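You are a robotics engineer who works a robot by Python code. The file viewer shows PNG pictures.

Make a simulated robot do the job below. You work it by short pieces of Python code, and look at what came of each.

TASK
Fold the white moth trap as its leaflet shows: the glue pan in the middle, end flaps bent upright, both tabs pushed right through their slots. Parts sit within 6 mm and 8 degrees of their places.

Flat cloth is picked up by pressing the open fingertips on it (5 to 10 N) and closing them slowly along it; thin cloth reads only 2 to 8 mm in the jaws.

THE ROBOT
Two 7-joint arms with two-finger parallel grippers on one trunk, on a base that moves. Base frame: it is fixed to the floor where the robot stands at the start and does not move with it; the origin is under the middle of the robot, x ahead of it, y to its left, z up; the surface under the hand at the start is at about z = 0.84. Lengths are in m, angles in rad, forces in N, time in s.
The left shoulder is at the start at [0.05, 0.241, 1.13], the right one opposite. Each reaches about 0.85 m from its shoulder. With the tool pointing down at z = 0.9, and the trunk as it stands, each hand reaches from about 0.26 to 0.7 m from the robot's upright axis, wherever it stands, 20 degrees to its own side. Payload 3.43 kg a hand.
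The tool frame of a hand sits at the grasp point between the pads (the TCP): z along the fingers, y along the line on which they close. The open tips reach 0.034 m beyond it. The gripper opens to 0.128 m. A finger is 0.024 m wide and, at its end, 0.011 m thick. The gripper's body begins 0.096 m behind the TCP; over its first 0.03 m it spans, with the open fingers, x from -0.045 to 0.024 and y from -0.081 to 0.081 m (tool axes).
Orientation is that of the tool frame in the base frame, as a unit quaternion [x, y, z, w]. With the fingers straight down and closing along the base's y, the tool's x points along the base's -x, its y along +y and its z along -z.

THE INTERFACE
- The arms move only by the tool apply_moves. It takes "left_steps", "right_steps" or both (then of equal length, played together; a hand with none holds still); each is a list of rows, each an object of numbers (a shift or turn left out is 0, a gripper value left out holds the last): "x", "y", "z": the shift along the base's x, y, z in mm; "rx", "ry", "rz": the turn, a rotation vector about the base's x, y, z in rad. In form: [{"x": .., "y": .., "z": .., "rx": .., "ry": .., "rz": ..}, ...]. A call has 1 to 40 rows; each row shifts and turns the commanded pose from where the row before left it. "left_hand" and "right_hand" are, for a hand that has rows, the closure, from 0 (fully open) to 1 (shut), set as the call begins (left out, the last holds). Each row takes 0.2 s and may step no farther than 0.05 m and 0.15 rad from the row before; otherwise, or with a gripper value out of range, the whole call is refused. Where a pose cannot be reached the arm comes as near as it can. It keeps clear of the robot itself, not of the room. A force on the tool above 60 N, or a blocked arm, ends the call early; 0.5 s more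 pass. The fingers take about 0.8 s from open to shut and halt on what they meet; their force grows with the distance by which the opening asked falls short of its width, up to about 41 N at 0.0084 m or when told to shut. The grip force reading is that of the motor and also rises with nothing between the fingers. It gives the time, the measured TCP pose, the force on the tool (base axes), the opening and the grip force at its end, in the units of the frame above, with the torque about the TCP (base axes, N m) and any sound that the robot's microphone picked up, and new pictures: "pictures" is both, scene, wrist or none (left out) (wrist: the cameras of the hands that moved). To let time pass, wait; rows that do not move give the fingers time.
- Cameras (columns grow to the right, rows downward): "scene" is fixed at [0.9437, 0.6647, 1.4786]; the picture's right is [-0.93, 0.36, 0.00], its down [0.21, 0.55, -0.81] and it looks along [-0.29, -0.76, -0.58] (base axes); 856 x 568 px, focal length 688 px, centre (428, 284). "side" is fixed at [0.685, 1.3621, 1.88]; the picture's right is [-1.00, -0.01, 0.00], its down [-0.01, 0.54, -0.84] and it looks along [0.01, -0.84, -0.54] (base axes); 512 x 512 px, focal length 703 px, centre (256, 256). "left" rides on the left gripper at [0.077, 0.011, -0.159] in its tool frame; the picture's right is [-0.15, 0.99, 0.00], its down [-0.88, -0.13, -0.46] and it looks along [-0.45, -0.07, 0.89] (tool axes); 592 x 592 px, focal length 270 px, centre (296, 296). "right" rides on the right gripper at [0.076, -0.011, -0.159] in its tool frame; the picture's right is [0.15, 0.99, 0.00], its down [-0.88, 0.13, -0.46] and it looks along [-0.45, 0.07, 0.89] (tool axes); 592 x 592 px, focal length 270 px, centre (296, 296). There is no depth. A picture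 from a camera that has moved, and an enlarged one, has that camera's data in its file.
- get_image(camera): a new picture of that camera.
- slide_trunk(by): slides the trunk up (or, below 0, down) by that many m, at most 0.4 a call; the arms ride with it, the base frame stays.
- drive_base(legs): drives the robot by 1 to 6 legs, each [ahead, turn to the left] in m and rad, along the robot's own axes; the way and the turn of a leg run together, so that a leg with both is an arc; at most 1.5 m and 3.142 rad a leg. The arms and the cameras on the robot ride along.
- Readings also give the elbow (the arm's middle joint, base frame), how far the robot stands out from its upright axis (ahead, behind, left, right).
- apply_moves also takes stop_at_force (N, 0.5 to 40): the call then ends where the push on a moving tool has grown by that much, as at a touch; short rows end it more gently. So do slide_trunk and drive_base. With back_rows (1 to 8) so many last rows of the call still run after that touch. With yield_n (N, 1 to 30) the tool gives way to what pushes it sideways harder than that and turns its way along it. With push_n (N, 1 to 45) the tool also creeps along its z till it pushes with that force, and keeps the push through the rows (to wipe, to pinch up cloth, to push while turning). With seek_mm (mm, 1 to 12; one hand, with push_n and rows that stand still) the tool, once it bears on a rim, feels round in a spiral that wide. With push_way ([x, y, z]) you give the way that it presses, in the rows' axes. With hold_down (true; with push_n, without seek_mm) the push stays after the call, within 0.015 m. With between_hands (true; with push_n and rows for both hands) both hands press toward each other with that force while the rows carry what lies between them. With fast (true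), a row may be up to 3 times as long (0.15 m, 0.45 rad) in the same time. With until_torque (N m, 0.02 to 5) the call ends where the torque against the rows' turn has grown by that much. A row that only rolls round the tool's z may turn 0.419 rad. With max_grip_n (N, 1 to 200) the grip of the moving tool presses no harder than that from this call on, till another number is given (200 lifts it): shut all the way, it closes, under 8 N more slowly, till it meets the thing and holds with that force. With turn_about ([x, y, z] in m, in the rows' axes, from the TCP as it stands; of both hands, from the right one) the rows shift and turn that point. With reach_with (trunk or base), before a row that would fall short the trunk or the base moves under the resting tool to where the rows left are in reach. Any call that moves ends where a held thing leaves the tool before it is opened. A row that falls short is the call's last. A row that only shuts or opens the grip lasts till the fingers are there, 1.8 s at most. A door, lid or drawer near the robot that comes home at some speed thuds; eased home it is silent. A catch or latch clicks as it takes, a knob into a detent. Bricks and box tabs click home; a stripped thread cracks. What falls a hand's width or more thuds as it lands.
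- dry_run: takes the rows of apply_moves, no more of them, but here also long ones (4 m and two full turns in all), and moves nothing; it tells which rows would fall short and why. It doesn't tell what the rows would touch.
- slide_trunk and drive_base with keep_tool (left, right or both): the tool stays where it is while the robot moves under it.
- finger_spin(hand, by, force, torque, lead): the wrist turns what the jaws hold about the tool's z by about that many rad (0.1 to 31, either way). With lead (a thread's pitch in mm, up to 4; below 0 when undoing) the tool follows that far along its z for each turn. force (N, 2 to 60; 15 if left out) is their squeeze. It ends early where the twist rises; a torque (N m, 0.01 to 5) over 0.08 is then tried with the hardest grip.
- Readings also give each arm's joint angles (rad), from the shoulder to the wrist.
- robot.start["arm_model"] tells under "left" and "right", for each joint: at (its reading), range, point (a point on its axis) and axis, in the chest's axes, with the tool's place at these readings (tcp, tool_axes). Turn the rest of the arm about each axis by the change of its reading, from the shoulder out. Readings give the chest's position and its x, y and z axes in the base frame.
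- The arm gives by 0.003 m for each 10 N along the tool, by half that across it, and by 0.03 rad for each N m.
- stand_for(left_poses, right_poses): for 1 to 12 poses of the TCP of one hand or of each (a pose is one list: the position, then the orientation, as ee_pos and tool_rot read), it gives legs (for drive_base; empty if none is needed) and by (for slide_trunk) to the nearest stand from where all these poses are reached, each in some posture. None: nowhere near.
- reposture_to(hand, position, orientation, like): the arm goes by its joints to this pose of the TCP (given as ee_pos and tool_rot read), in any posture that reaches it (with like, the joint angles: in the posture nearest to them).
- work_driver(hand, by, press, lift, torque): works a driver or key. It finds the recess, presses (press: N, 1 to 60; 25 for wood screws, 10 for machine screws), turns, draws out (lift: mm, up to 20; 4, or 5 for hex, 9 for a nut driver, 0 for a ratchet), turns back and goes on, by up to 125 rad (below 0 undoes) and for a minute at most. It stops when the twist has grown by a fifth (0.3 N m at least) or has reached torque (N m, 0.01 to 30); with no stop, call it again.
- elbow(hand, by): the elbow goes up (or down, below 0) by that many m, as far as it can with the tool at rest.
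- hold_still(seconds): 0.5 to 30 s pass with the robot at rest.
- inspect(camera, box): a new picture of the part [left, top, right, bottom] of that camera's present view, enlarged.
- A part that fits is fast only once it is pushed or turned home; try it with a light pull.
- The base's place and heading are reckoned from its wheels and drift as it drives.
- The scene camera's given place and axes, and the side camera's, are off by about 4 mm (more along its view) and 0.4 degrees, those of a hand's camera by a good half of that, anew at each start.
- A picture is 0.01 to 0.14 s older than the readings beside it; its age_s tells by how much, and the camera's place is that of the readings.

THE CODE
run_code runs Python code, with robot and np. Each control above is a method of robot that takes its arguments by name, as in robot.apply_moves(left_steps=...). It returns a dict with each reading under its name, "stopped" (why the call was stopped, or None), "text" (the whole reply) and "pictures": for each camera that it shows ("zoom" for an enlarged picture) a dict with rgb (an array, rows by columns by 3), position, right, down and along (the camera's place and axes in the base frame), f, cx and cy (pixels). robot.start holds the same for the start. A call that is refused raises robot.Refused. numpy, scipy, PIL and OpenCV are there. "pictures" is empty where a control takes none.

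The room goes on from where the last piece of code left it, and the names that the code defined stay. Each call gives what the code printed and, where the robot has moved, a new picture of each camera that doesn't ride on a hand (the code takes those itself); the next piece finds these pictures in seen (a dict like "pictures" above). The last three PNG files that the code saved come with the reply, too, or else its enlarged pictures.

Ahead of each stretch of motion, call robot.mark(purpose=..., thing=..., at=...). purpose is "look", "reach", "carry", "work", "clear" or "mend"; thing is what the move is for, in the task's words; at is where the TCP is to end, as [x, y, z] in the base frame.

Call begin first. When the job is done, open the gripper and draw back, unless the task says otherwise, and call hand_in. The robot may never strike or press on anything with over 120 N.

Request:
begin()

```text
The code runs in /workdir/runs/start0.
time_s: 0.0
left_ee_pos: [0.4796, 0.1156, 1.0756]
left_tool_rot: [-0.001, 1.0, 0.0, 0.001]
left_wrist_force: [0.3, 0.1, 0.0]
left_ft_torque: [-0.03, -0.02, -0.02]
left_grip_width: 0.1281
left_grasp_force: 0.1
left_joint angles: [1.963, 0.452, -1.564, 1.456, -1.234, 1.784, -2.1]
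left_elbow: [0.3151, 0.3601, 1.2407]
right_ee_pos: [0.4063, -0.1703, 1.1163]
right_tool_rot: [0.001, 1.0, 0.001, 0.0]
right_wrist_force: [0.2, -0.2, 1.0]
right_ft_torque: [-0.01, 0.04, -0.02]
right_grip_width: 0.1279
right_grasp_force: 0.1
right_joint angles: [1.887, 0.654, -1.258, 1.737, -1.206, 2.011, -1.936]
right_elbow: [0.2941, -0.415, 1.2163]
trunk travel left (down, up): [-0.302, 0.099]
robot x, y, heading: [0.0007, 0.0023, 0.003]
stands out: [0.526, 0.28, 0.42, 0.483]
chest position: [-0.0001, -0.0008, 1.1304]
chest axes: [[1.0, 0.0, 0.0], [0.0, 1.0, 0.0], [0.0, 0.0, 1.0]]
at 0 s; pictures: scene, side
```

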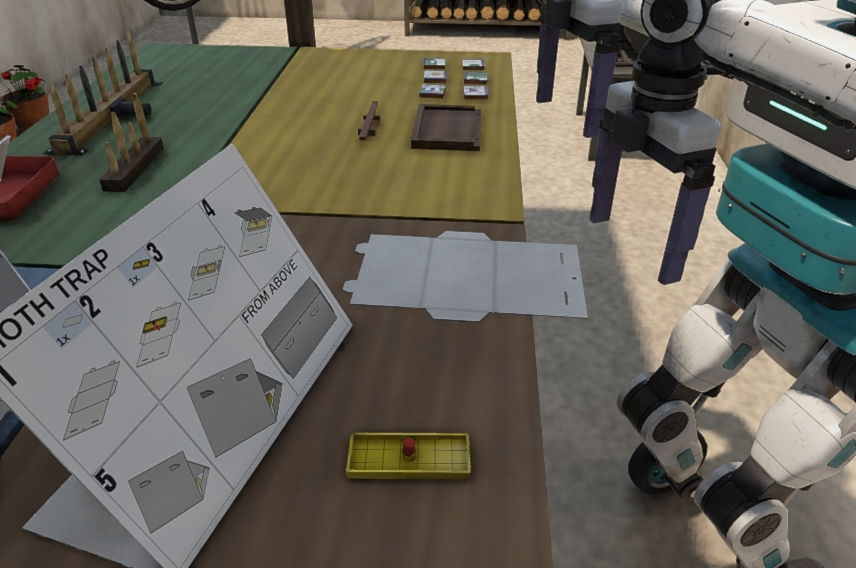

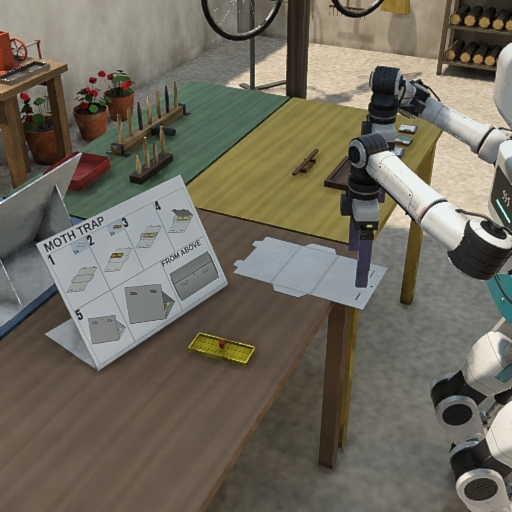

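```python
from PIL import Image
def sv(r,name,cam='zoom'):
    p=r['pictures'][cam]; Image.fromarray(p['rgb']).save(name); return p
z1=sv(robot.inspect(camera='scene',box=[0,260,220,480]),'z1.png')
z2=sv(robot.inspect(camera='scene',box=[150,150,360,400]),'z2.png')
z3=sv(robot.inspect(camera='scene',box=[100,340,310,550]),'z3.png')
print(z1['rgb'].shape, {k:v for k,v in z1.items() if k!='rgb'})
print(robot.start.keys())
print(robot.start['arm_model'])
```

```text
(568, 856, 3) {'position': array([0.9437, 0.6647, 1.4786]), 'right': array([-0.9334,  0.3589,  0.    ]), 'down': array([ 0.2097,  0.5452, -0.8117]), 'along': array([-0.2913, -0.7576, -0.5841]), 'f': 1776.0, 'cx': 1105.0, 'cy': 62.0, 'age_s': 0.107}
dict_keys(['stopped', 'text', 'time_s', 'left_ee_pos', 'left_tool_rot', 'left_wrist_force', 'left_ft_torque', 'left_grip_width', 'left_grasp_force', 'left_joint angles', 'left_elbow', 'right_ee_pos', 'right_tool_rot', 'right_wrist_force', 'right_ft_torque', 'right_grip_width', 'right_grasp_force', 'right_joint angles', 'right_elbow', 'trunk travel left (down, up)', 'robot x, y, heading', 'stands out', 'chest position', 'chest axes', 'pictures', 'arm_model'])
{'left': {'at': [1.96402, 0.45256, -1.56399, 1.45578, -1.23465, 1.78408, -2.09911], 'range': [[-1.15192, 2.96706], [-0.40143, 2.56563], [-2.56563, 2.56563], [0.03491, 2.51327], [-2.86234, 2.86234], [-2.00713, 2.00713], [-3.00197, 3.00197]], 'point': [[0.05, 0.1768, 0.0], [0.05, 0.2412, 0.0], [0.1273, 0.2818, 0.032], [0.3155, 0.3587, 0.1103], [0.3786, 0.2885, 0.1371], [0.4793, 0.1165, 0.1804], [0.4793, 0.1165, 0.1254]], 'axis': [[0.0, -1.0, 0.0], [-0.3831, 0.0, 0.9237], [-0.8307, -0.4373, -0.3445], [0.3858, -0.0061, -0.9225], [-0.494, 0.8432, -0.2122], [0.8628, 0.5055, 0.0], [-0.0003, 0.0004, 1.0]], 'slides': [False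, False, False, False, False, False, False], 'tcp': [0.4794, 0.1164, -0.0556], 'tool_axes': [[-1.0, -0.0017, -0.0003], [-0.0017, 1.0, -0.0004], [0.0003, -0.0004, -1.0]]}, 'right': {'at': [1.88705, 0.6545, -1.25786, 1.7373, -1.20655, 2.00992, -1.93487], 'range': [[-1.15192, 2.96706], [-0.40143, 2.56563], [-2.56563, 2.56563], [0.03491, 2.51327], [-2.86234, 2.86234], [-2.00713, 2.00713], [-3.00197, 3.00197]], 'point': [[0.05, -0.1767, 0.0], [0.05, -0.2411, 0.0], [0.1201, -0.2978, 0.0229], [0.2928, -0.4148, 0.0859], [0.3403, -0.3431, 0.1332], [0.4062, -0.1707, 0.22], [0.4062, -0.1706, 0.165]], 'axis': [[0.0, -1.0, 0.0], [0.311, 0.0, -0.9504], [0.7541, -0.6087, 0.2467], [-0.474, -0.2443, 0.8459], [0.3234, 0.8453, 0.4253], [-0.9341, 0.357, 0.0007], [-0.0006, 0.0004, -1.0]], 'slides': [False, False, False, False, False, False, False], 'tcp': [0.4061, -0.1706, -0.016], 'tool_axes': [[-1.0, 0.0011, 0.0006], [0.0011, 1.0, 0.0004], [-0.0006, 0.0004, -1.0]]}}
at 0 s; pictures: z1.png, z2.png, z3.png
```

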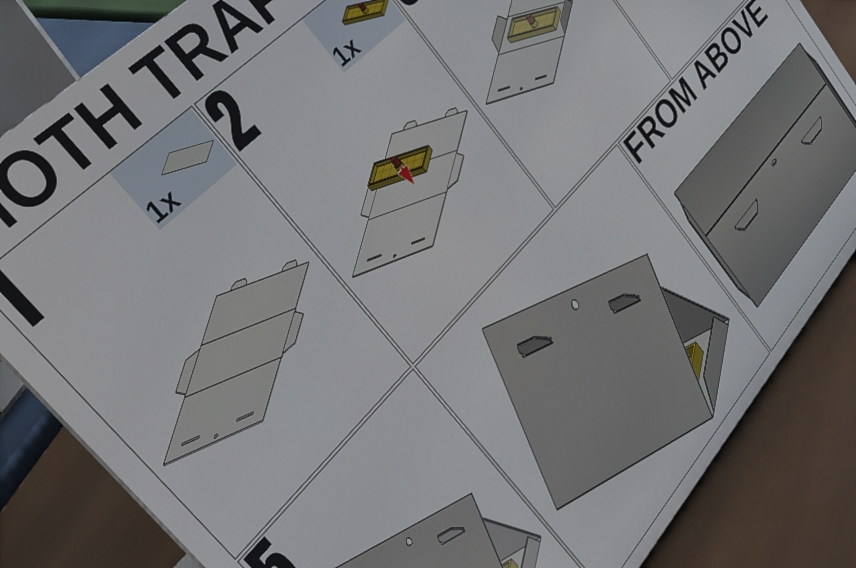

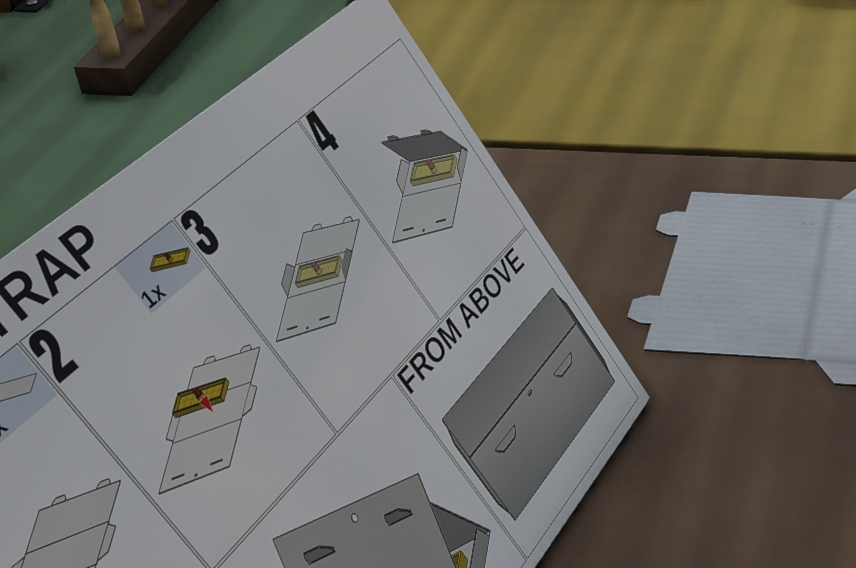

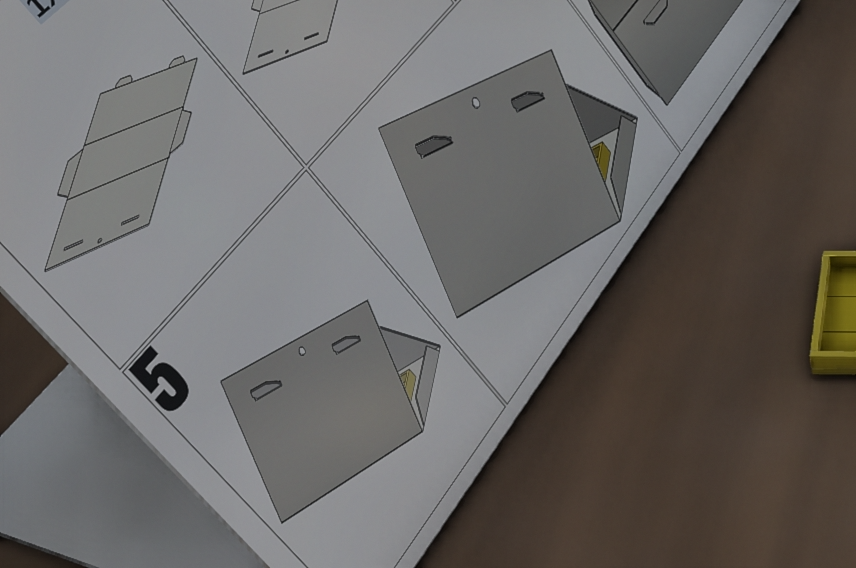

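```python
z1=sv(robot.inspect(camera='scene',box=[175,195,295,305]),'z1.png')
zb=sv(robot.inspect(camera='scene',box=[335,200,605,350]),'z2.png')
zp=sv(robot.inspect(camera='scene',box=[335,405,485,505]),'z3.png')
```

```text
at 0 s; pictures: z1.png, z2.png, z3.png
```

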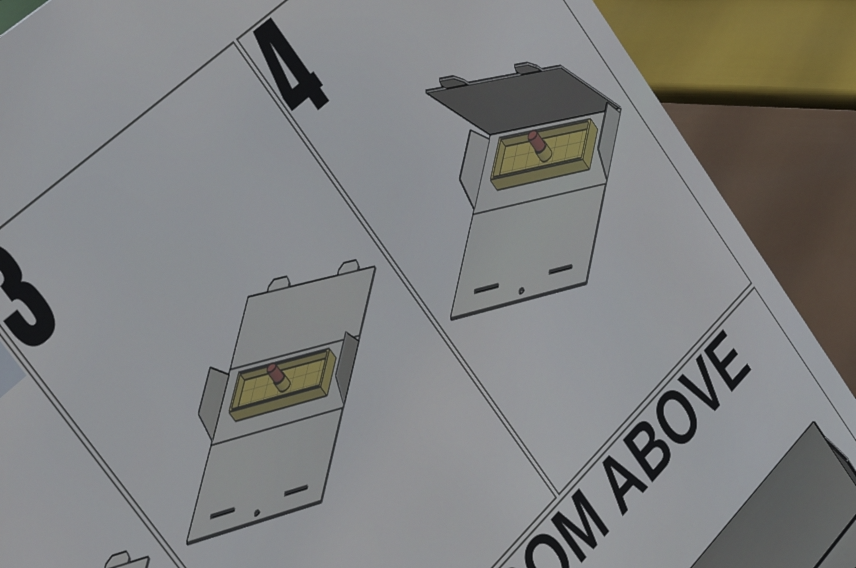

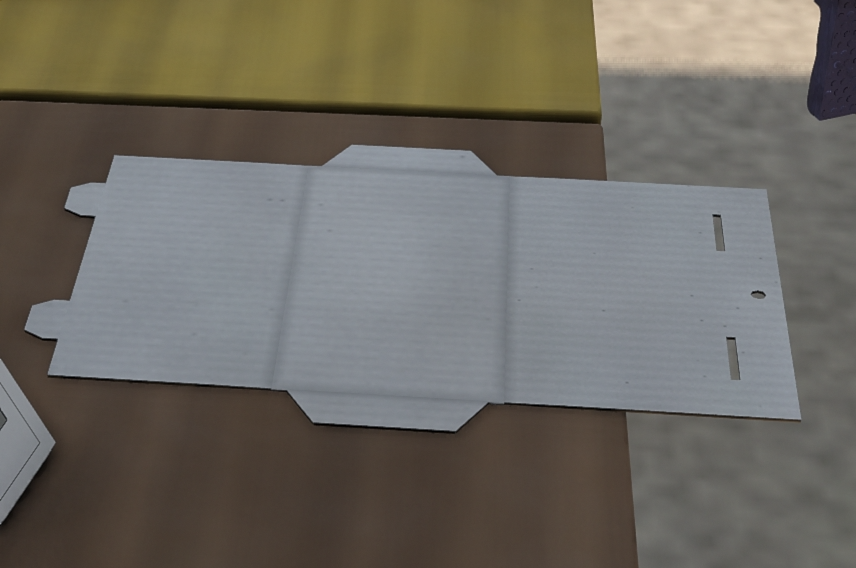

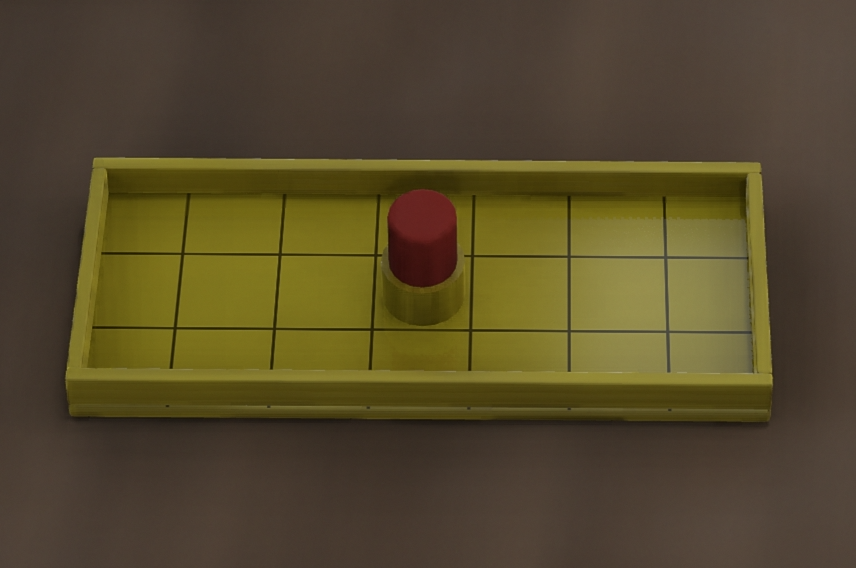

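```python
L0=sv(robot.get_image(camera='left'),'l.png','left')
R0=sv(robot.get_image(camera='right'),'r.png','right')
zs=sv(robot.inspect(camera='side',box=[180,190,400,410]),'z3.png')
```

```text
at 0 s; pictures: l.png, r.png, z3.png
```

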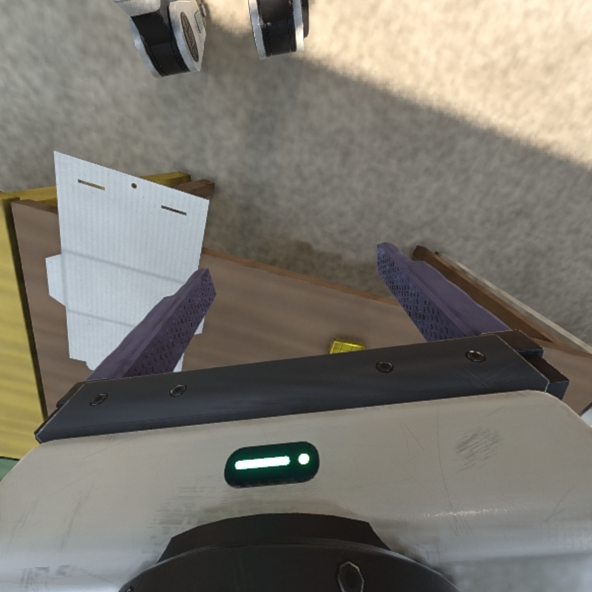

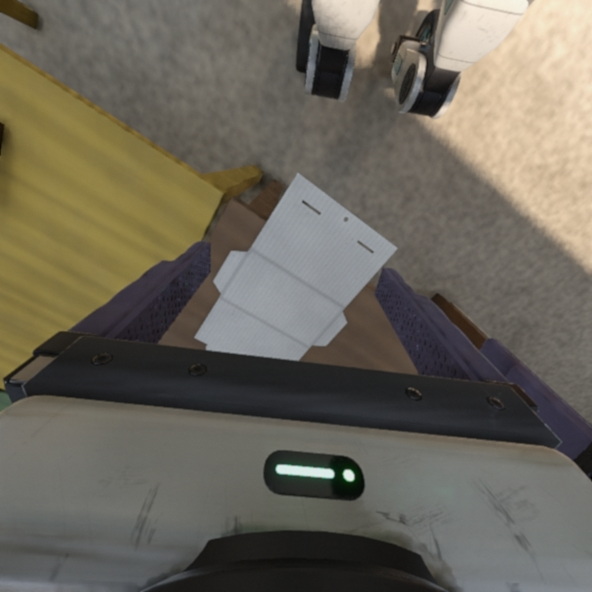

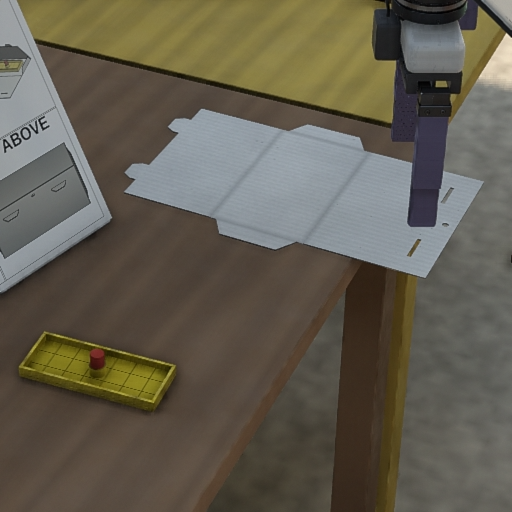

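```python
zl=sv(robot.inspect(camera='left',box=[20,135,270,385]),'z1.png')
zr=sv(robot.inspect(camera='right',box=[185,160,405,380]),'z2.png')
def ray(p,u,v):
    d=np.array(p['along'])+np.array(p['right'])*(u-p['cx'])/p['f']+np.array(p['down'])*(v-p['cy'])/p['f']
    return np.array(p['position']),d/np.linalg.norm(d)
def onz(p,u,v,z):
    o,d=ray(p,u,v); return o+d*(z-o[2])/d[2]
def proj(p,X):
    q=np.array(X)-np.array(p['position']); w=q@np.array(p['along'])
    return np.array([p['cx']+p['f']*(q@np.array(p['right']))/w,p['cy']+p['f']*(q@np.array(p['down']))/w]).T
def tri(obs):
    A=np.zeros((3,3));b=np.zeros(3)
    for p,u,v in obs:
        o,d=ray(p,u,v);M=np.eye(3)-np.outer(d,d);A+=M;b+=M@o
    X=np.linalg.solve(A,b)
    return X,[round(float(np.linalg.norm(np.cross(X-ray(p,u,v)[0],ray(p,u,v)[1])))*1000,1) for p,u,v in obs]
np.set_printoptions(precision=4,suppress=True,linewidth=160)
for n,uv in dict(tabR=(114,155),tabL=(48,375),slotR=(766,189),slotL=(801,419),c1R=(307,166),c1L=(273,389),c2R=(510,177),c2L=(504,403),flR1=(352,145),flR2=(471,151),flL1=(314,423),flL2=(456,431)).items():
    print(n,onz(zb,*uv,0.84))
```

```text
tabR [ 0.6653 -0.34    0.84  ]
tabL [ 0.7548 -0.1581  0.84  ]
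slotR [ 0.3446 -0.179   0.84  ]
slotL [0.4341 0.0016 0.84  ]
c1R [ 0.5691 -0.2906  0.84  ]
c1L [ 0.6574 -0.1089  0.84  ]
c2R [ 0.4693 -0.24    0.84  ]
c2L [ 0.559  -0.0595  0.84  ]
flR1 [ 0.5375 -0.3023  0.84  ]
flR2 [ 0.4779 -0.2725  0.84  ]
flL1 [ 0.6486 -0.0777  0.84  ]
flL2 [ 0.589  -0.0484  0.84  ]
at 0 s; pictures: z1.png, z2.png
```

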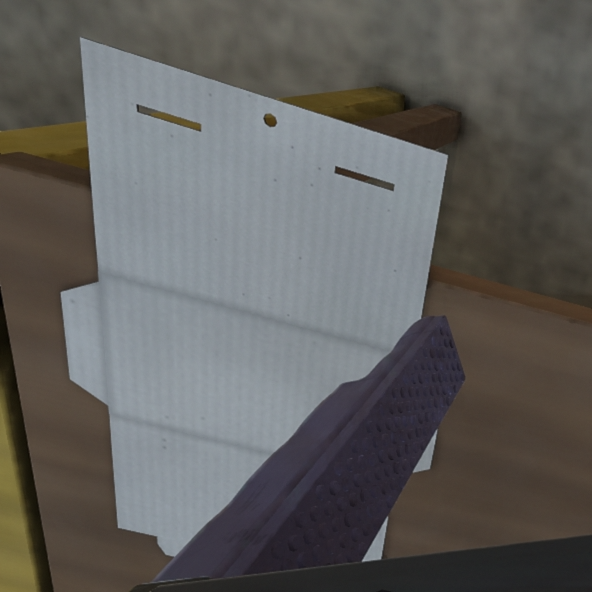

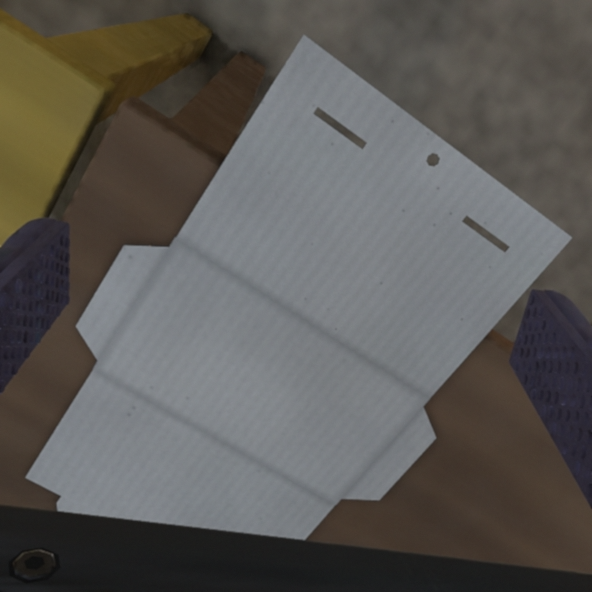

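```python
obs=dict(
 slotR=[(zb,766,189),(zl,80,37),(zr,304,35),(zs,483.5,181.5)],
 slotL=[(zb,801,419),(zl,447.5,155),(zr,572,238),(zs,426,276)],
 hole=[(zb,758.5,294.5),(zl,270,120),(zr,433,160),(zs,445.5,224.5)],
 tabR=[(zb,114,155),(zl,118,528),(zr,26,477),(zs,202.5,109)],
 tabL=[(zb,48,375),(zs,125,191)],
 flR1=[(zb,352,145),(zl,69.5,379),(zr,76,327),(zs,307,125)],
 flR2=[(zb,471,151),(zl,61,291),(zr,124.5,245),(zs,360,137.5)],
 flL1=[(zb,314,423),(zr,380,500),(zs,219,233)],
 flL2=[(zb,456,431),(zr,436.5,437),(zs,276,248)],
)
for k,o in obs.items():
    print(k,*tri(o)); print('    ',[onz(*a,0.842)[:2] for a in o])
za=sv(robot.inspect(camera='scene',box=[335,225,445,320]),'z1.png')
zc=sv(robot.inspect(camera='scene',box=[500,232,600,325]),'z2.png')
zd=sv(robot.inspect(camera='scene',box=[410,225,510,325]),'z3.png')
```

```text
slotR [ 0.3504 -0.1754  0.8454] [3.0, 0.7, 1.7, 4.3]
     [array([ 0.3465, -0.1763]), array([ 0.3497, -0.1772]), array([ 0.349 , -0.1762]), array([ 0.3524, -0.1846])]
slotL [0.4374 0.0024 0.8449] [3.1, 0.5, 1.2, 3.9]
     [array([0.4357, 0.0037]), array([0.4373, 0.0017]), array([0.437, 0.003]), array([ 0.4385, -0.0067])]
hole [ 0.4045 -0.0918  0.8446] [2.8, 0.5, 1.4, 3.9]
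     [array([ 0.4018, -0.0914]), array([ 0.4042, -0.0929]), array([ 0.4037, -0.0919]), array([ 0.4063, -0.0998])]
tabR [ 0.6681 -0.3329  0.8437] [1.1, 1.0, 2.4, 3.6]
     [array([ 0.6662, -0.3368]), array([ 0.6682, -0.3336]), array([ 0.6666, -0.332 ]), array([ 0.6711, -0.3394])]
tabL [ 0.7583 -0.1423  0.8537] [1.1, 1.1]
     [array([ 0.7554, -0.1556]), array([ 0.7589, -0.1612])]
flR1 [ 0.542  -0.2969  0.8442] [2.1, 1.3, 1.6, 4.8]
     [array([ 0.5388, -0.2993]), array([ 0.5414, -0.2984]), array([ 0.5414, -0.2971]), array([ 0.546 , -0.3039])]
flR2 [ 0.4821 -0.2674  0.8447] [1.7, 1.4, 1.6, 4.5]
     [array([ 0.4793, -0.2695]), array([ 0.4817, -0.2684]), array([ 0.4814, -0.2679]), array([ 0.4848, -0.2765])]
flL1 [ 0.6511 -0.075   0.8437] [1.5, 2.4, 3.8]
     [array([ 0.6496, -0.0753]), array([ 0.6495, -0.0744]), array([ 0.654 , -0.0814])]
flL2 [ 0.5911 -0.0466  0.8441] [2.0, 2.3, 3.9]
     [array([ 0.5901, -0.0461]), array([ 0.5898, -0.0458]), array([ 0.5933, -0.0545])]
at 0 s; pictures: z1.png, z2.png, z3.png
```

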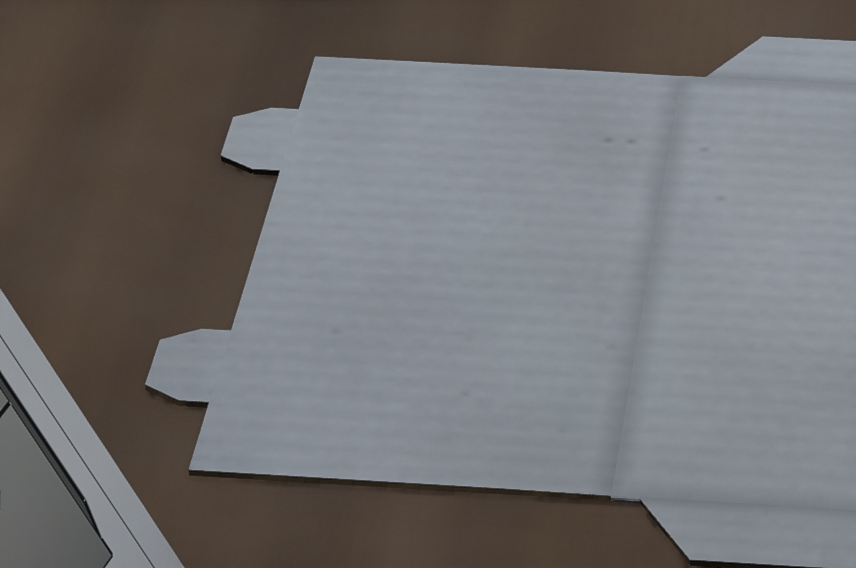

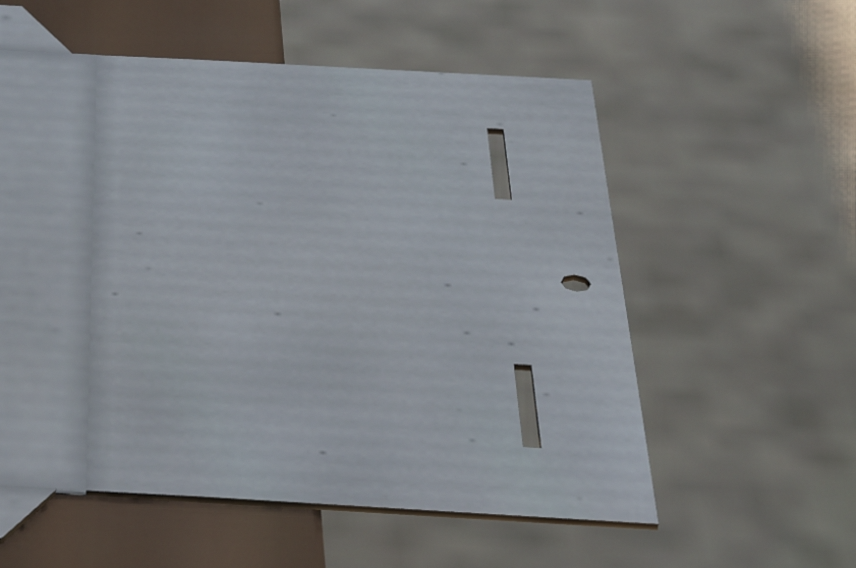

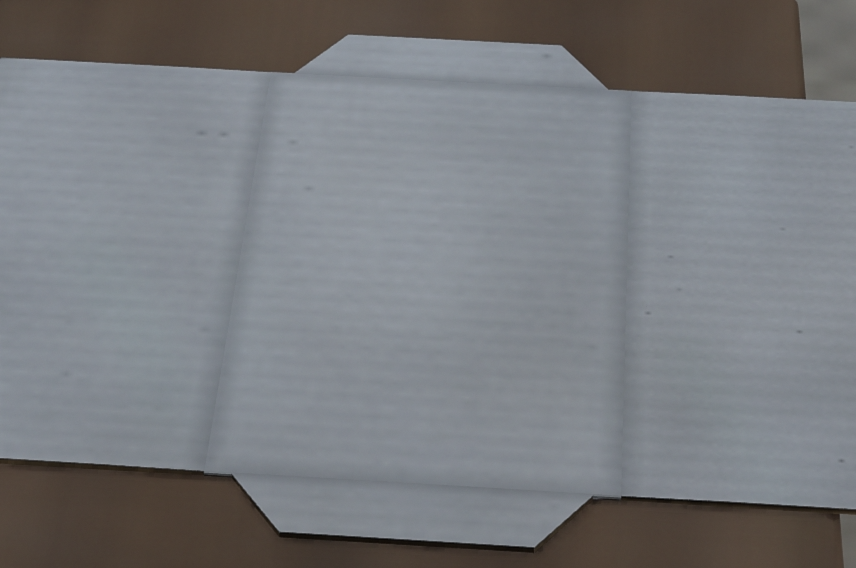

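```python
ZT=0.8445
def S(p,u,v,z=ZT): return onz(p,u,v,z)
pts=dict(
 tabR=S(za,315,57),tabL=S(za,189,470),
 tR_root1=S(za,299,109),tR_b1=S(za,271,108),tR_tip1=S(za,233,117),tR_tip2=S(za,221,155),tR_b2=S(za,253,169),tR_root2=S(za,279,171),
 tL_root1=S(za,231,330),tL_b1=S(za,201,329),tL_tip1=S(za,160,339),tL_tip2=S(za,145,384),tL_b2=S(za,179,400),tL_root2=S(za,208,402),
 c1L=S(za,611,495),c1R=S(za,682,76),
 slotR=S(zc,591,80),slotL=S(zc,658,523),
 sR1=S(zc,487,128),sR2=S(zc,503,128),sR3=S(zc,512,199),sR4=S(zc,495,199),
 sL1=S(zc,514,364),sL2=S(zc,531,365),sL3=S(zc,541,447),sL4=S(zc,523,447),hole=S(zc,576,283),
 c2L=S(zc,87,490),c2R=S(zc,97,55),
 fR0=S(zd,295,72),fR1=S(zd,349,35),fR2=S(zd,562,45),fR3=S(zd,608,89),
 fL0=S(zd,232,474),fL1=S(zd,280,532),fL2=S(zd,534,547),fL3=S(zd,593,495))
e1=(pts['tabR']+pts['tabL']-pts['slotR']-pts['slotL']);e1/=np.linalg.norm(e1);e2=np.cross([0,0,1],e1)
C=(pts['c1L']+pts['c1R']+pts['c2L']+pts['c2R'])/4
print(C,e1,np.degrees(np.arctan2(e1[1],e1[0])))
def loc(X): 
    d=np.array(X)-C; return np.round(np.array([d@e1,d@e2,d[2]])*1000,1)
for k,v in pts.items(): print(k,loc(v))
sc=robot.start['pictures']['scene']; sd=robot.start['pictures']['side']
print('edge',[loc(S(*a,0.8415)) for a in [(zb,602,125),(zb,606,180),(zb,625,412),(zb,638,567),(sc,552,567)]])
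print('right edge',[loc(S(*a,0.8415)) for a in [(zb,0,100),(zb,602,125)]])
print('leaflet',[loc(S(*a,0.8415)) for a in [(sc,352,328),(sd,229,282),(sd,98,369),(sd,45,336)]])
X,e=tri([(sc,232,144),(sd,180,175)]);print('leaf top',X,e,loc(X))
for nm,o in dict(a=[(zp,94,158),(zs,45,333)],b=[(zp,761,163),(zs,176,366)],c=[(zp,772,374),(zs,155,401)],d=[(zp,66,369),(zs,19.5,366)],top=[(zp,422,211),(zs,97,353)]).items():
    X,e=tri(o);print(nm,X,e,loc(X), loc(onz(*o[0],0.856)))
print([loc(S(zp,*a,0.8415)) for a in [(69,416),(770,421)]])
```

```text
[ 0.566  -0.1694  0.8445] [ 0.8945 -0.4471  0.    ] -26.55920172385258
tabR [ 163.3 -100.3    0. ]
tabL [162.7 100.    0. ]
tR_root1 [163.3 -71.7   0. ]
tR_b1 [171.4 -71.5   0. ]
tR_tip1 [181.4 -65.7   0. ]
tR_tip2 [181.2 -45.6   0. ]
tR_b2 [170.9 -39.3   0. ]
tR_root2 [163.5 -39.    0. ]
tL_root1 [163.1  38.4   0. ]
tL_b1 [171.1  38.8   0. ]
tL_tip1 [181.1  44.3   0. ]
tL_tip2 [181.   64.6   0. ]
tL_b2 [170.9  70.7   0. ]
tL_root2 [163.2  70.9   0. ]
c1L [ 54.9 100.    0. ]
c1R [  55.3 -100.2    0. ]
slotR [-192.8 -100.2    0. ]
slotL [-193.3   99.9    0. ]
sR1 [-162.3  -72.5    0. ]
sR2 [-166.7  -72.9    0. ]
sR3 [-166.9  -37.9    0. ]
sR4 [-162.4  -37.5    0. ]
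sL1 [-162.7   37.7    0. ]
sL2 [-167.    37.7    0. ]
sL3 [-167.2   72.1    0. ]
sL4 [-162.7   72.5    0. ]
hole [-181.1    0.     0. ]
c2L [-55.5 100.2   0. ]
c2R [ -54.6 -100.     0. ]
fR0 [  48.1 -101.     0. ]
fR1 [  33.3 -124.2    0. ]
fR2 [ -32.8 -124.7    0. ]
fR3 [ -47.6 -100.4    0. ]
fL0 [ 47.4 100.9   0. ]
fL1 [ 32.6 124.2   0. ]
fL2 [-33.3 124.    0. ]
fL3 [-47.9 100.8   0. ]
edge [array([-106. , -164.5,   -3. ]), array([-107.1, -106. ,   -3. ]), array([-112.2,   98.5,   -3. ]), array([-114.9,  206.2,   -3. ]), array([-121.4,  508.2,   -3. ])]
right edge [array([ 240.1, -159.3,   -3. ]), array([-106. , -164.5,   -3. ])]
leaflet [array([149.7, 153.6,  -3. ]), array([158.2, 138.2,  -3. ]), array([252.2, 556.2,  -3. ]), array([431.2, 521.8,  -3. ])]
leaf top [ 0.8849 -0.1749  1.1165] [0.2, 0.2] [287.7 137.7 272. ]
a [0.8275 0.1072 0.8554] [0.1, 0.1] [110.2 364.3  10.9] [110.  364.8  11.5]
b [0.6983 0.1611 0.8592] [0.6, 0.6] [-29.4 354.7  14.7] [-29.3 352.7  11.5]
c [0.7177 0.2109 0.8584] [1.1, 1.1] [-34.4 408.   13.9] [-34.1 407.4  11.5]
d [0.8479 0.1597 0.8573] [0.2, 0.2] [105.  420.4  12.8] [105.3 419.6  11.5]
top [0.7733 0.1614 0.8751] [0.4, 0.4] [ 37.5 388.6  30.6] [ 39.9 372.5  11.5]
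[array([105.7, 419.6,  -3. ]), array([-34.2, 407.3,  -3. ])]
at 0 s; pictures: none, as the robot has not moved
```

```python
ze=sv(robot.inspect(camera='scene',box=[415,295,500,330]),'z1.png')
zf=sv(robot.inspect(camera='scene',box=[570,170,730,295]),'z2.png')
zg=sv(robot.inspect(camera='side',box=[330,225,400,295]),'z3.png')
print(ze['f'],zf['f'],zg['f'])
```

```text
6927.6 3125.8 5144.5
at 0 s; pictures: z1.png, z2.png, z3.png
```

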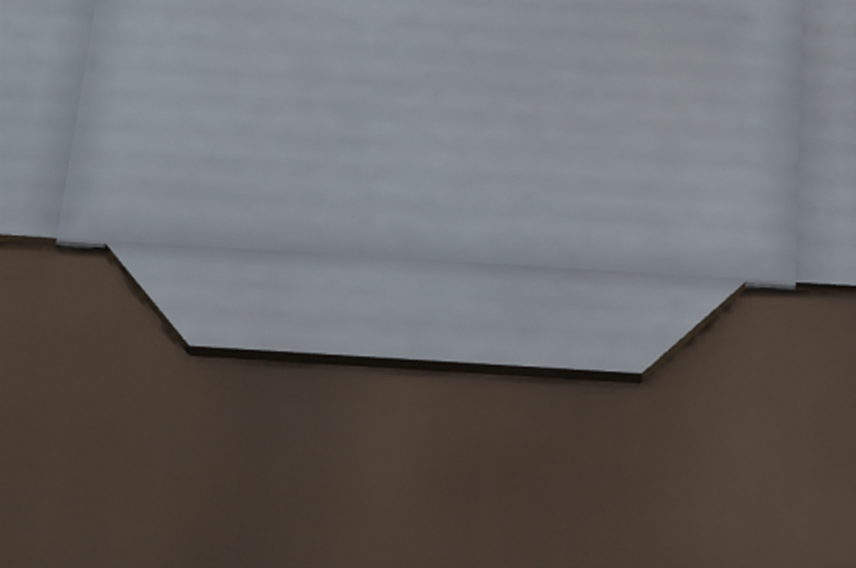

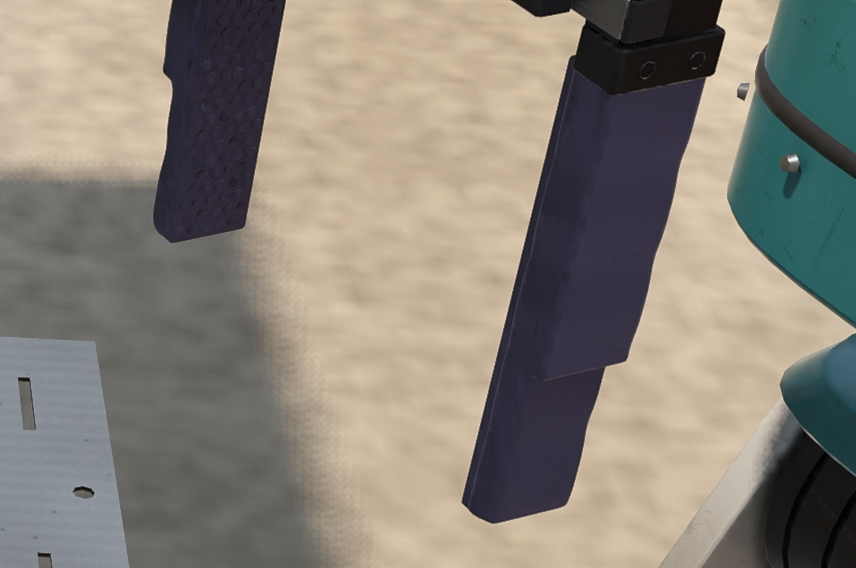

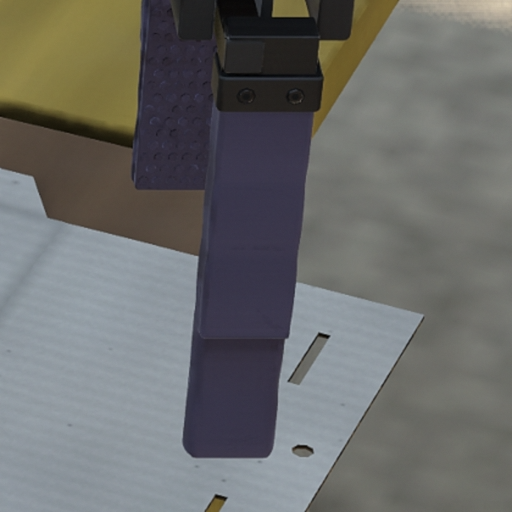

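```python
zh=sv(robot.inspect(camera='left',box=[360,225,460,325]),'z1.png')
zi=sv(robot.inspect(camera='left',box=[140,250,240,350]),'z2.png')
zj=sv(robot.inspect(camera='scene',box=[520,20,640,150]),'z3.png')
```

```text
at 0 s; pictures: z1.png, z2.png, z3.png
```

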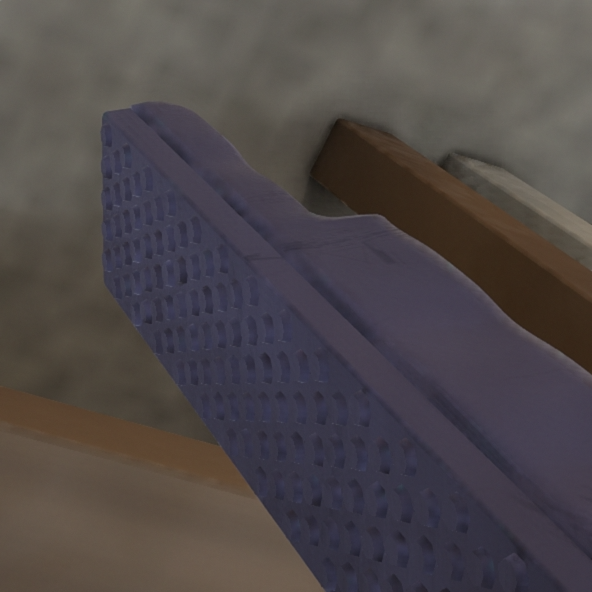

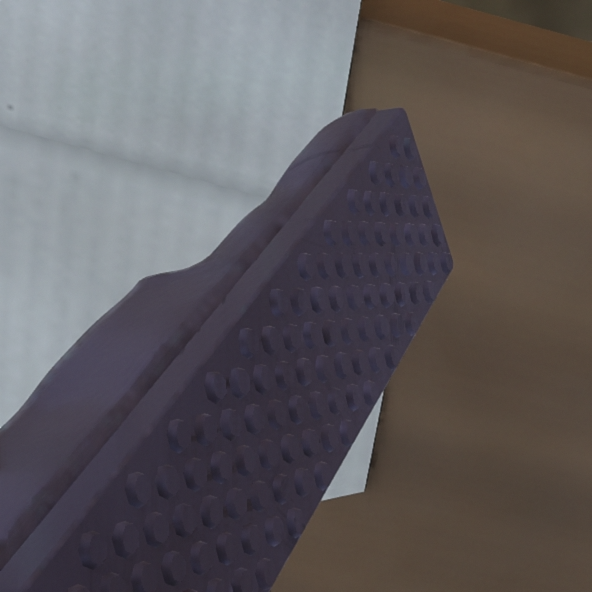

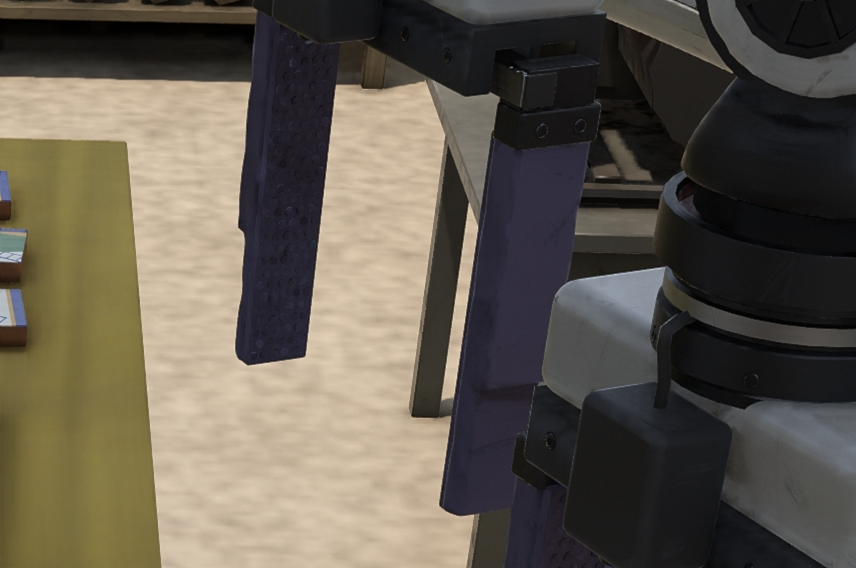

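```python
from scipy.spatial.transform import Rotation as Ro, Slerp
AM=robot.start['arm_model']
ez=np.array([0,0,1.])
C=np.array([0.5665,-0.1695,0.8445])
def W(u,v,h=0): return C+e1*u/1000+e2*v/1000+ez*h/1000
def rv(a,deg): return Ro.from_rotvec(np.array(a)*np.radians(deg)).as_matrix()
RD=np.diag([-1.,1,-1])
def down(yaw): return rv(ez,yaw)@RD
def fk(h,q):
    m=AM[h];R=np.eye(3);t=np.zeros(3);P=[];A=[]
    for i in range(7):
        p=np.array(m['point'][i]);a=np.array(m['axis'][i]);a=a/np.linalg.norm(a)
        P.append(R@p+t);A.append(R@a)
        Ri=Ro.from_rotvec(a*(q[i]-m['at'][i])).as_matrix()
        t=R@(p-Ri@p)+t;R=R@Ri
    return R@np.array(m['tcp'])+t,R@np.array(m['tool_axes']).T,np.array(P),np.array(A)
def ik(h,p,R,q0,base):
    Rb=rv(ez,base[2]);o=np.array([base[0],base[1],base[3]])
    p=Rb.T@(p-o);R=Rb.T@R;q=np.array(q0,float);rg=np.array(AM[h]['range']);qa=np.array(AM[h]['at'])
    for it in range(150):
        x,Rx,P,A=fk(h,q)
        e=np.r_[p-x,0.3*Ro.from_matrix(R@Rx.T).as_rotvec()]
        J=np.vstack([np.cross(A,x-P).T,0.3*A.T])
        Ji=J.T@np.linalg.inv(J@J.T+1e-4*np.eye(6))
        g=(qa-q)*np.array([1,1,1,0,0,0,0])*0.05*(it<100)
        dq=Ji@e+(np.eye(7)-Ji@J)@g
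        q=np.clip(q+dq*min(1,0.2/max(1e-9,abs(dq).max())),rg[:,0],rg[:,1])
    return q,np.linalg.norm(e),Rb@P[3]+o
Y0=-26.56
def slotpose(th,diag=25,r=127,v=-78):
    z=e2*np.cos(np.radians(diag))+e1*np.sin(np.radians(diag));y=ez;x=np.cross(y,z)
    R=np.c_[x,y,z];tip=W(-55-r,v,-1);p=tip-0.034*z
    Q=rv(e2,th);H=W(-55,0,-1)
    return H+Q@(p-H),Q@R
def tp(tip,R): return tip-0.034*R[:,2],R
LP=[('pan',tp(W(70,391,1),down(-21.6))),('place',tp(W(0,35,3),down(Y0+90))),('hold',tp(W(0,35,3),rv(e1,-25)@down(Y0+90))),('flap',tp(W(0,137,-2),down(Y0+90))),('flap2',tp(W(0,100,20),rv(e1,-15)@down(Y0+90))),
    ('tab',tp(W(178,0,-2),down(Y0))),('tab45',tp(W(143,0,76),rv(e2,15)@down(Y0))),('tab90',tp(W(67,0,95),down(Y0))),('tab125',tp(W(15,0,75),down(Y0)))]
RP=[('flap',tp(W(0,-137,-2),down(Y0-90))),('flap2',tp(W(0,-100,20),rv(e1,15)@down(Y0-90))),('hold',tp(W(-43,-60,6),rv(e1,35)@down(Y0-90)))]+[('slot%d'%t,slotpose(t)) for t in (0,40,80,120)]
print('tray',loc(onz(sc,481,150,.845)),loc(onz(sc,412,148,.845)),'wheels',onz(R0,330,97,0.1),onz(R0,430,115,0.1))
for base in [(0.16,-0.01,-30,1.13),(0.15,-0.045,-33,1.13)]:
    print(base,loc([base[0],base[1],0]))
    for h,PP in (('left',LP),('right',RP)):
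        q=AM[h]['at']
        for n,(p,R) in PP:
            q,e,el=ik(h,p,R,q,base);print(' ',h,n,np.round(q,2),round(e*1000,1),loc(el))
```

```text
tray [ -17.1 -466.3    0.5] [ 132.6 -462.1    0.5] wheels [ 0.1219 -0.0906  0.1   ] [0.1214 0.28   0.1   ]
(0.16, -0.01, -30, 1.13) [-434.9  -39.1 -844.5]
  left pan [ 1.7   1.18 -1.8   1.46 -1.51  1.47 -2.72] 0.0 [-218.9  469.4  299.1]
  left place [ 1.71  0.52 -1.78  1.82 -1.49  1.41 -0.23] 0.0 [-86.4 319.  320.6]
  left hold [ 1.69  0.86 -1.84  1.95 -1.35  0.99 -0.52] 0.0 [-141.8  407.8  305.4]
  left flap [ 1.72  0.83 -1.82  1.95 -1.52  1.41 -0.41] 0.0 [-136.5  400.7  315. ]
  left flap2 [ 1.74  0.93 -1.79  1.97 -1.38  1.22 -0.52] 0.0 [-158.1  423.3  315.2]
  left tab [ 1.58  0.07 -1.69  0.73 -1.47  1.5  -2.42] 0.0 [-60.4 182.3 287.2]
  left tab45 [ 1.66 -0.23 -1.61  0.08 -1.41  1.89 -2.75] 7.2 [-71.3 120.1 313. ]
  left tab90 [ 0.04 -0.4  -1.84  0.03 -1.69  1.41 -3.  ] 890.4 [-367.3   59.3    7.9]
  left tab125 [-0.05 -0.4  -1.41  0.03 -1.3   2.01 -3.  ] 950.6 [-397.8   60.8    8.5]
  right flap [ 1.52  0.44 -1.56  1.73 -1.62  1.56 -0.34] 0.0 [-118.1 -413.6  270.9]
  right flap2 [ 1.53  0.54 -1.54  1.78 -1.5   1.35 -0.4 ] 0.0 [-131.8 -440.2  276. ]
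  right hold [ 1.45  0.72 -1.62  1.98 -1.45  0.92 -0.46] 0.0 [-167.6 -487.2  255.1]
  right slot0 [ 0.84  1.13 -2.12  2.22 -2.11 -0.69 -2.09] 0.0 [-314.4 -562.2  179.9]
  right slot40 [ 1.23  1.38 -1.93  2.51 -1.51 -0.03 -1.61] 34.8 [-346.1 -587.   252.7]
  right slot80 [ 1.47  1.15 -1.64  2.21 -0.8   0.56 -1.22] 0.0 [-271.4 -565.3  269.5]
  right slot120 [ 1.41  0.76 -1.58  1.5  -0.46  1.1  -0.96] 0.0 [-176.9 -496.1  247.9]
(0.15, -0.045, -33, 1.13) [-428.2  -74.9 -844.5]
  left pan [ 1.72  1.33 -1.8   1.46 -1.53  1.49 -2.81] 0.0 [-225.2  442.8  294.7]
  left place [ 1.73  0.71 -1.8   1.96 -1.51  1.41 -0.23] 0.0 [-87.3 318.9 319.3]
  left hold [ 1.7   1.06 -1.85  2.04 -1.36  1.01 -0.58] 0.0 [-156.3  400.3  301.3]
  left flap [ 1.73  1.03 -1.82  2.04 -1.55  1.43 -0.46] 0.0 [-149.9  394.3  309. ]
  left flap2 [ 1.75  1.13 -1.8   2.05 -1.39  1.26 -0.58] 0.0 [-174.3  413.3  307.7]
  left tab [ 1.61  0.31 -1.73  1.01 -1.46  1.47 -2.34] 0.0 [-43.9 201.1 295.2]
  left tab45 [ 1.69  0.17 -1.65  0.68 -1.3   1.83 -2.5 ] 0.0 [-42.7 157.4 319.3]
  left tab90 [ 1.82  0.53 -1.67  1.6  -1.35  1.6  -1.97] 0.0 [-68.5 268.1 352.8]
  left tab125 [ 1.82  0.6  -1.69  1.83 -1.36  1.54 -1.81] 0.0 [-75.7 286.7 349.9]
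  right flap [ 1.52  0.27 -1.57  1.64 -1.62  1.56 -0.31] 0.0 [-110.7 -416.6  271.1]
  right flap2 [ 1.54  0.37 -1.55  1.7  -1.51  1.34 -0.36] 0.0 [-121.3 -445.   276.4]
  right hold [ 1.45  0.55 -1.63  1.92 -1.49  0.92 -0.38] 0.0 [-150.8 -494.5  251.9]
  right slot0 [ 0.79  1.   -2.05  2.22 -1.97 -0.61 -2.24] 0.0 [-311.1 -582.7  149.2]
  right slot40 [ 1.31  1.13 -2.    2.51 -0.46 -0.2  -2.62] 33.1 [-295.4 -606.7  238.6]
  right slot80 [ 1.78  0.92 -1.99  2.2  -0.54  0.36 -1.39] 0.0 [-234.3 -577.   319.5]
  right slot120 [ 1.43  0.62 -1.6   1.48 -0.47  1.04 -0.92] 0.0 [-164.6 -512.3  246.8]
at 0 s; pictures: none, as the robot has not moved
```

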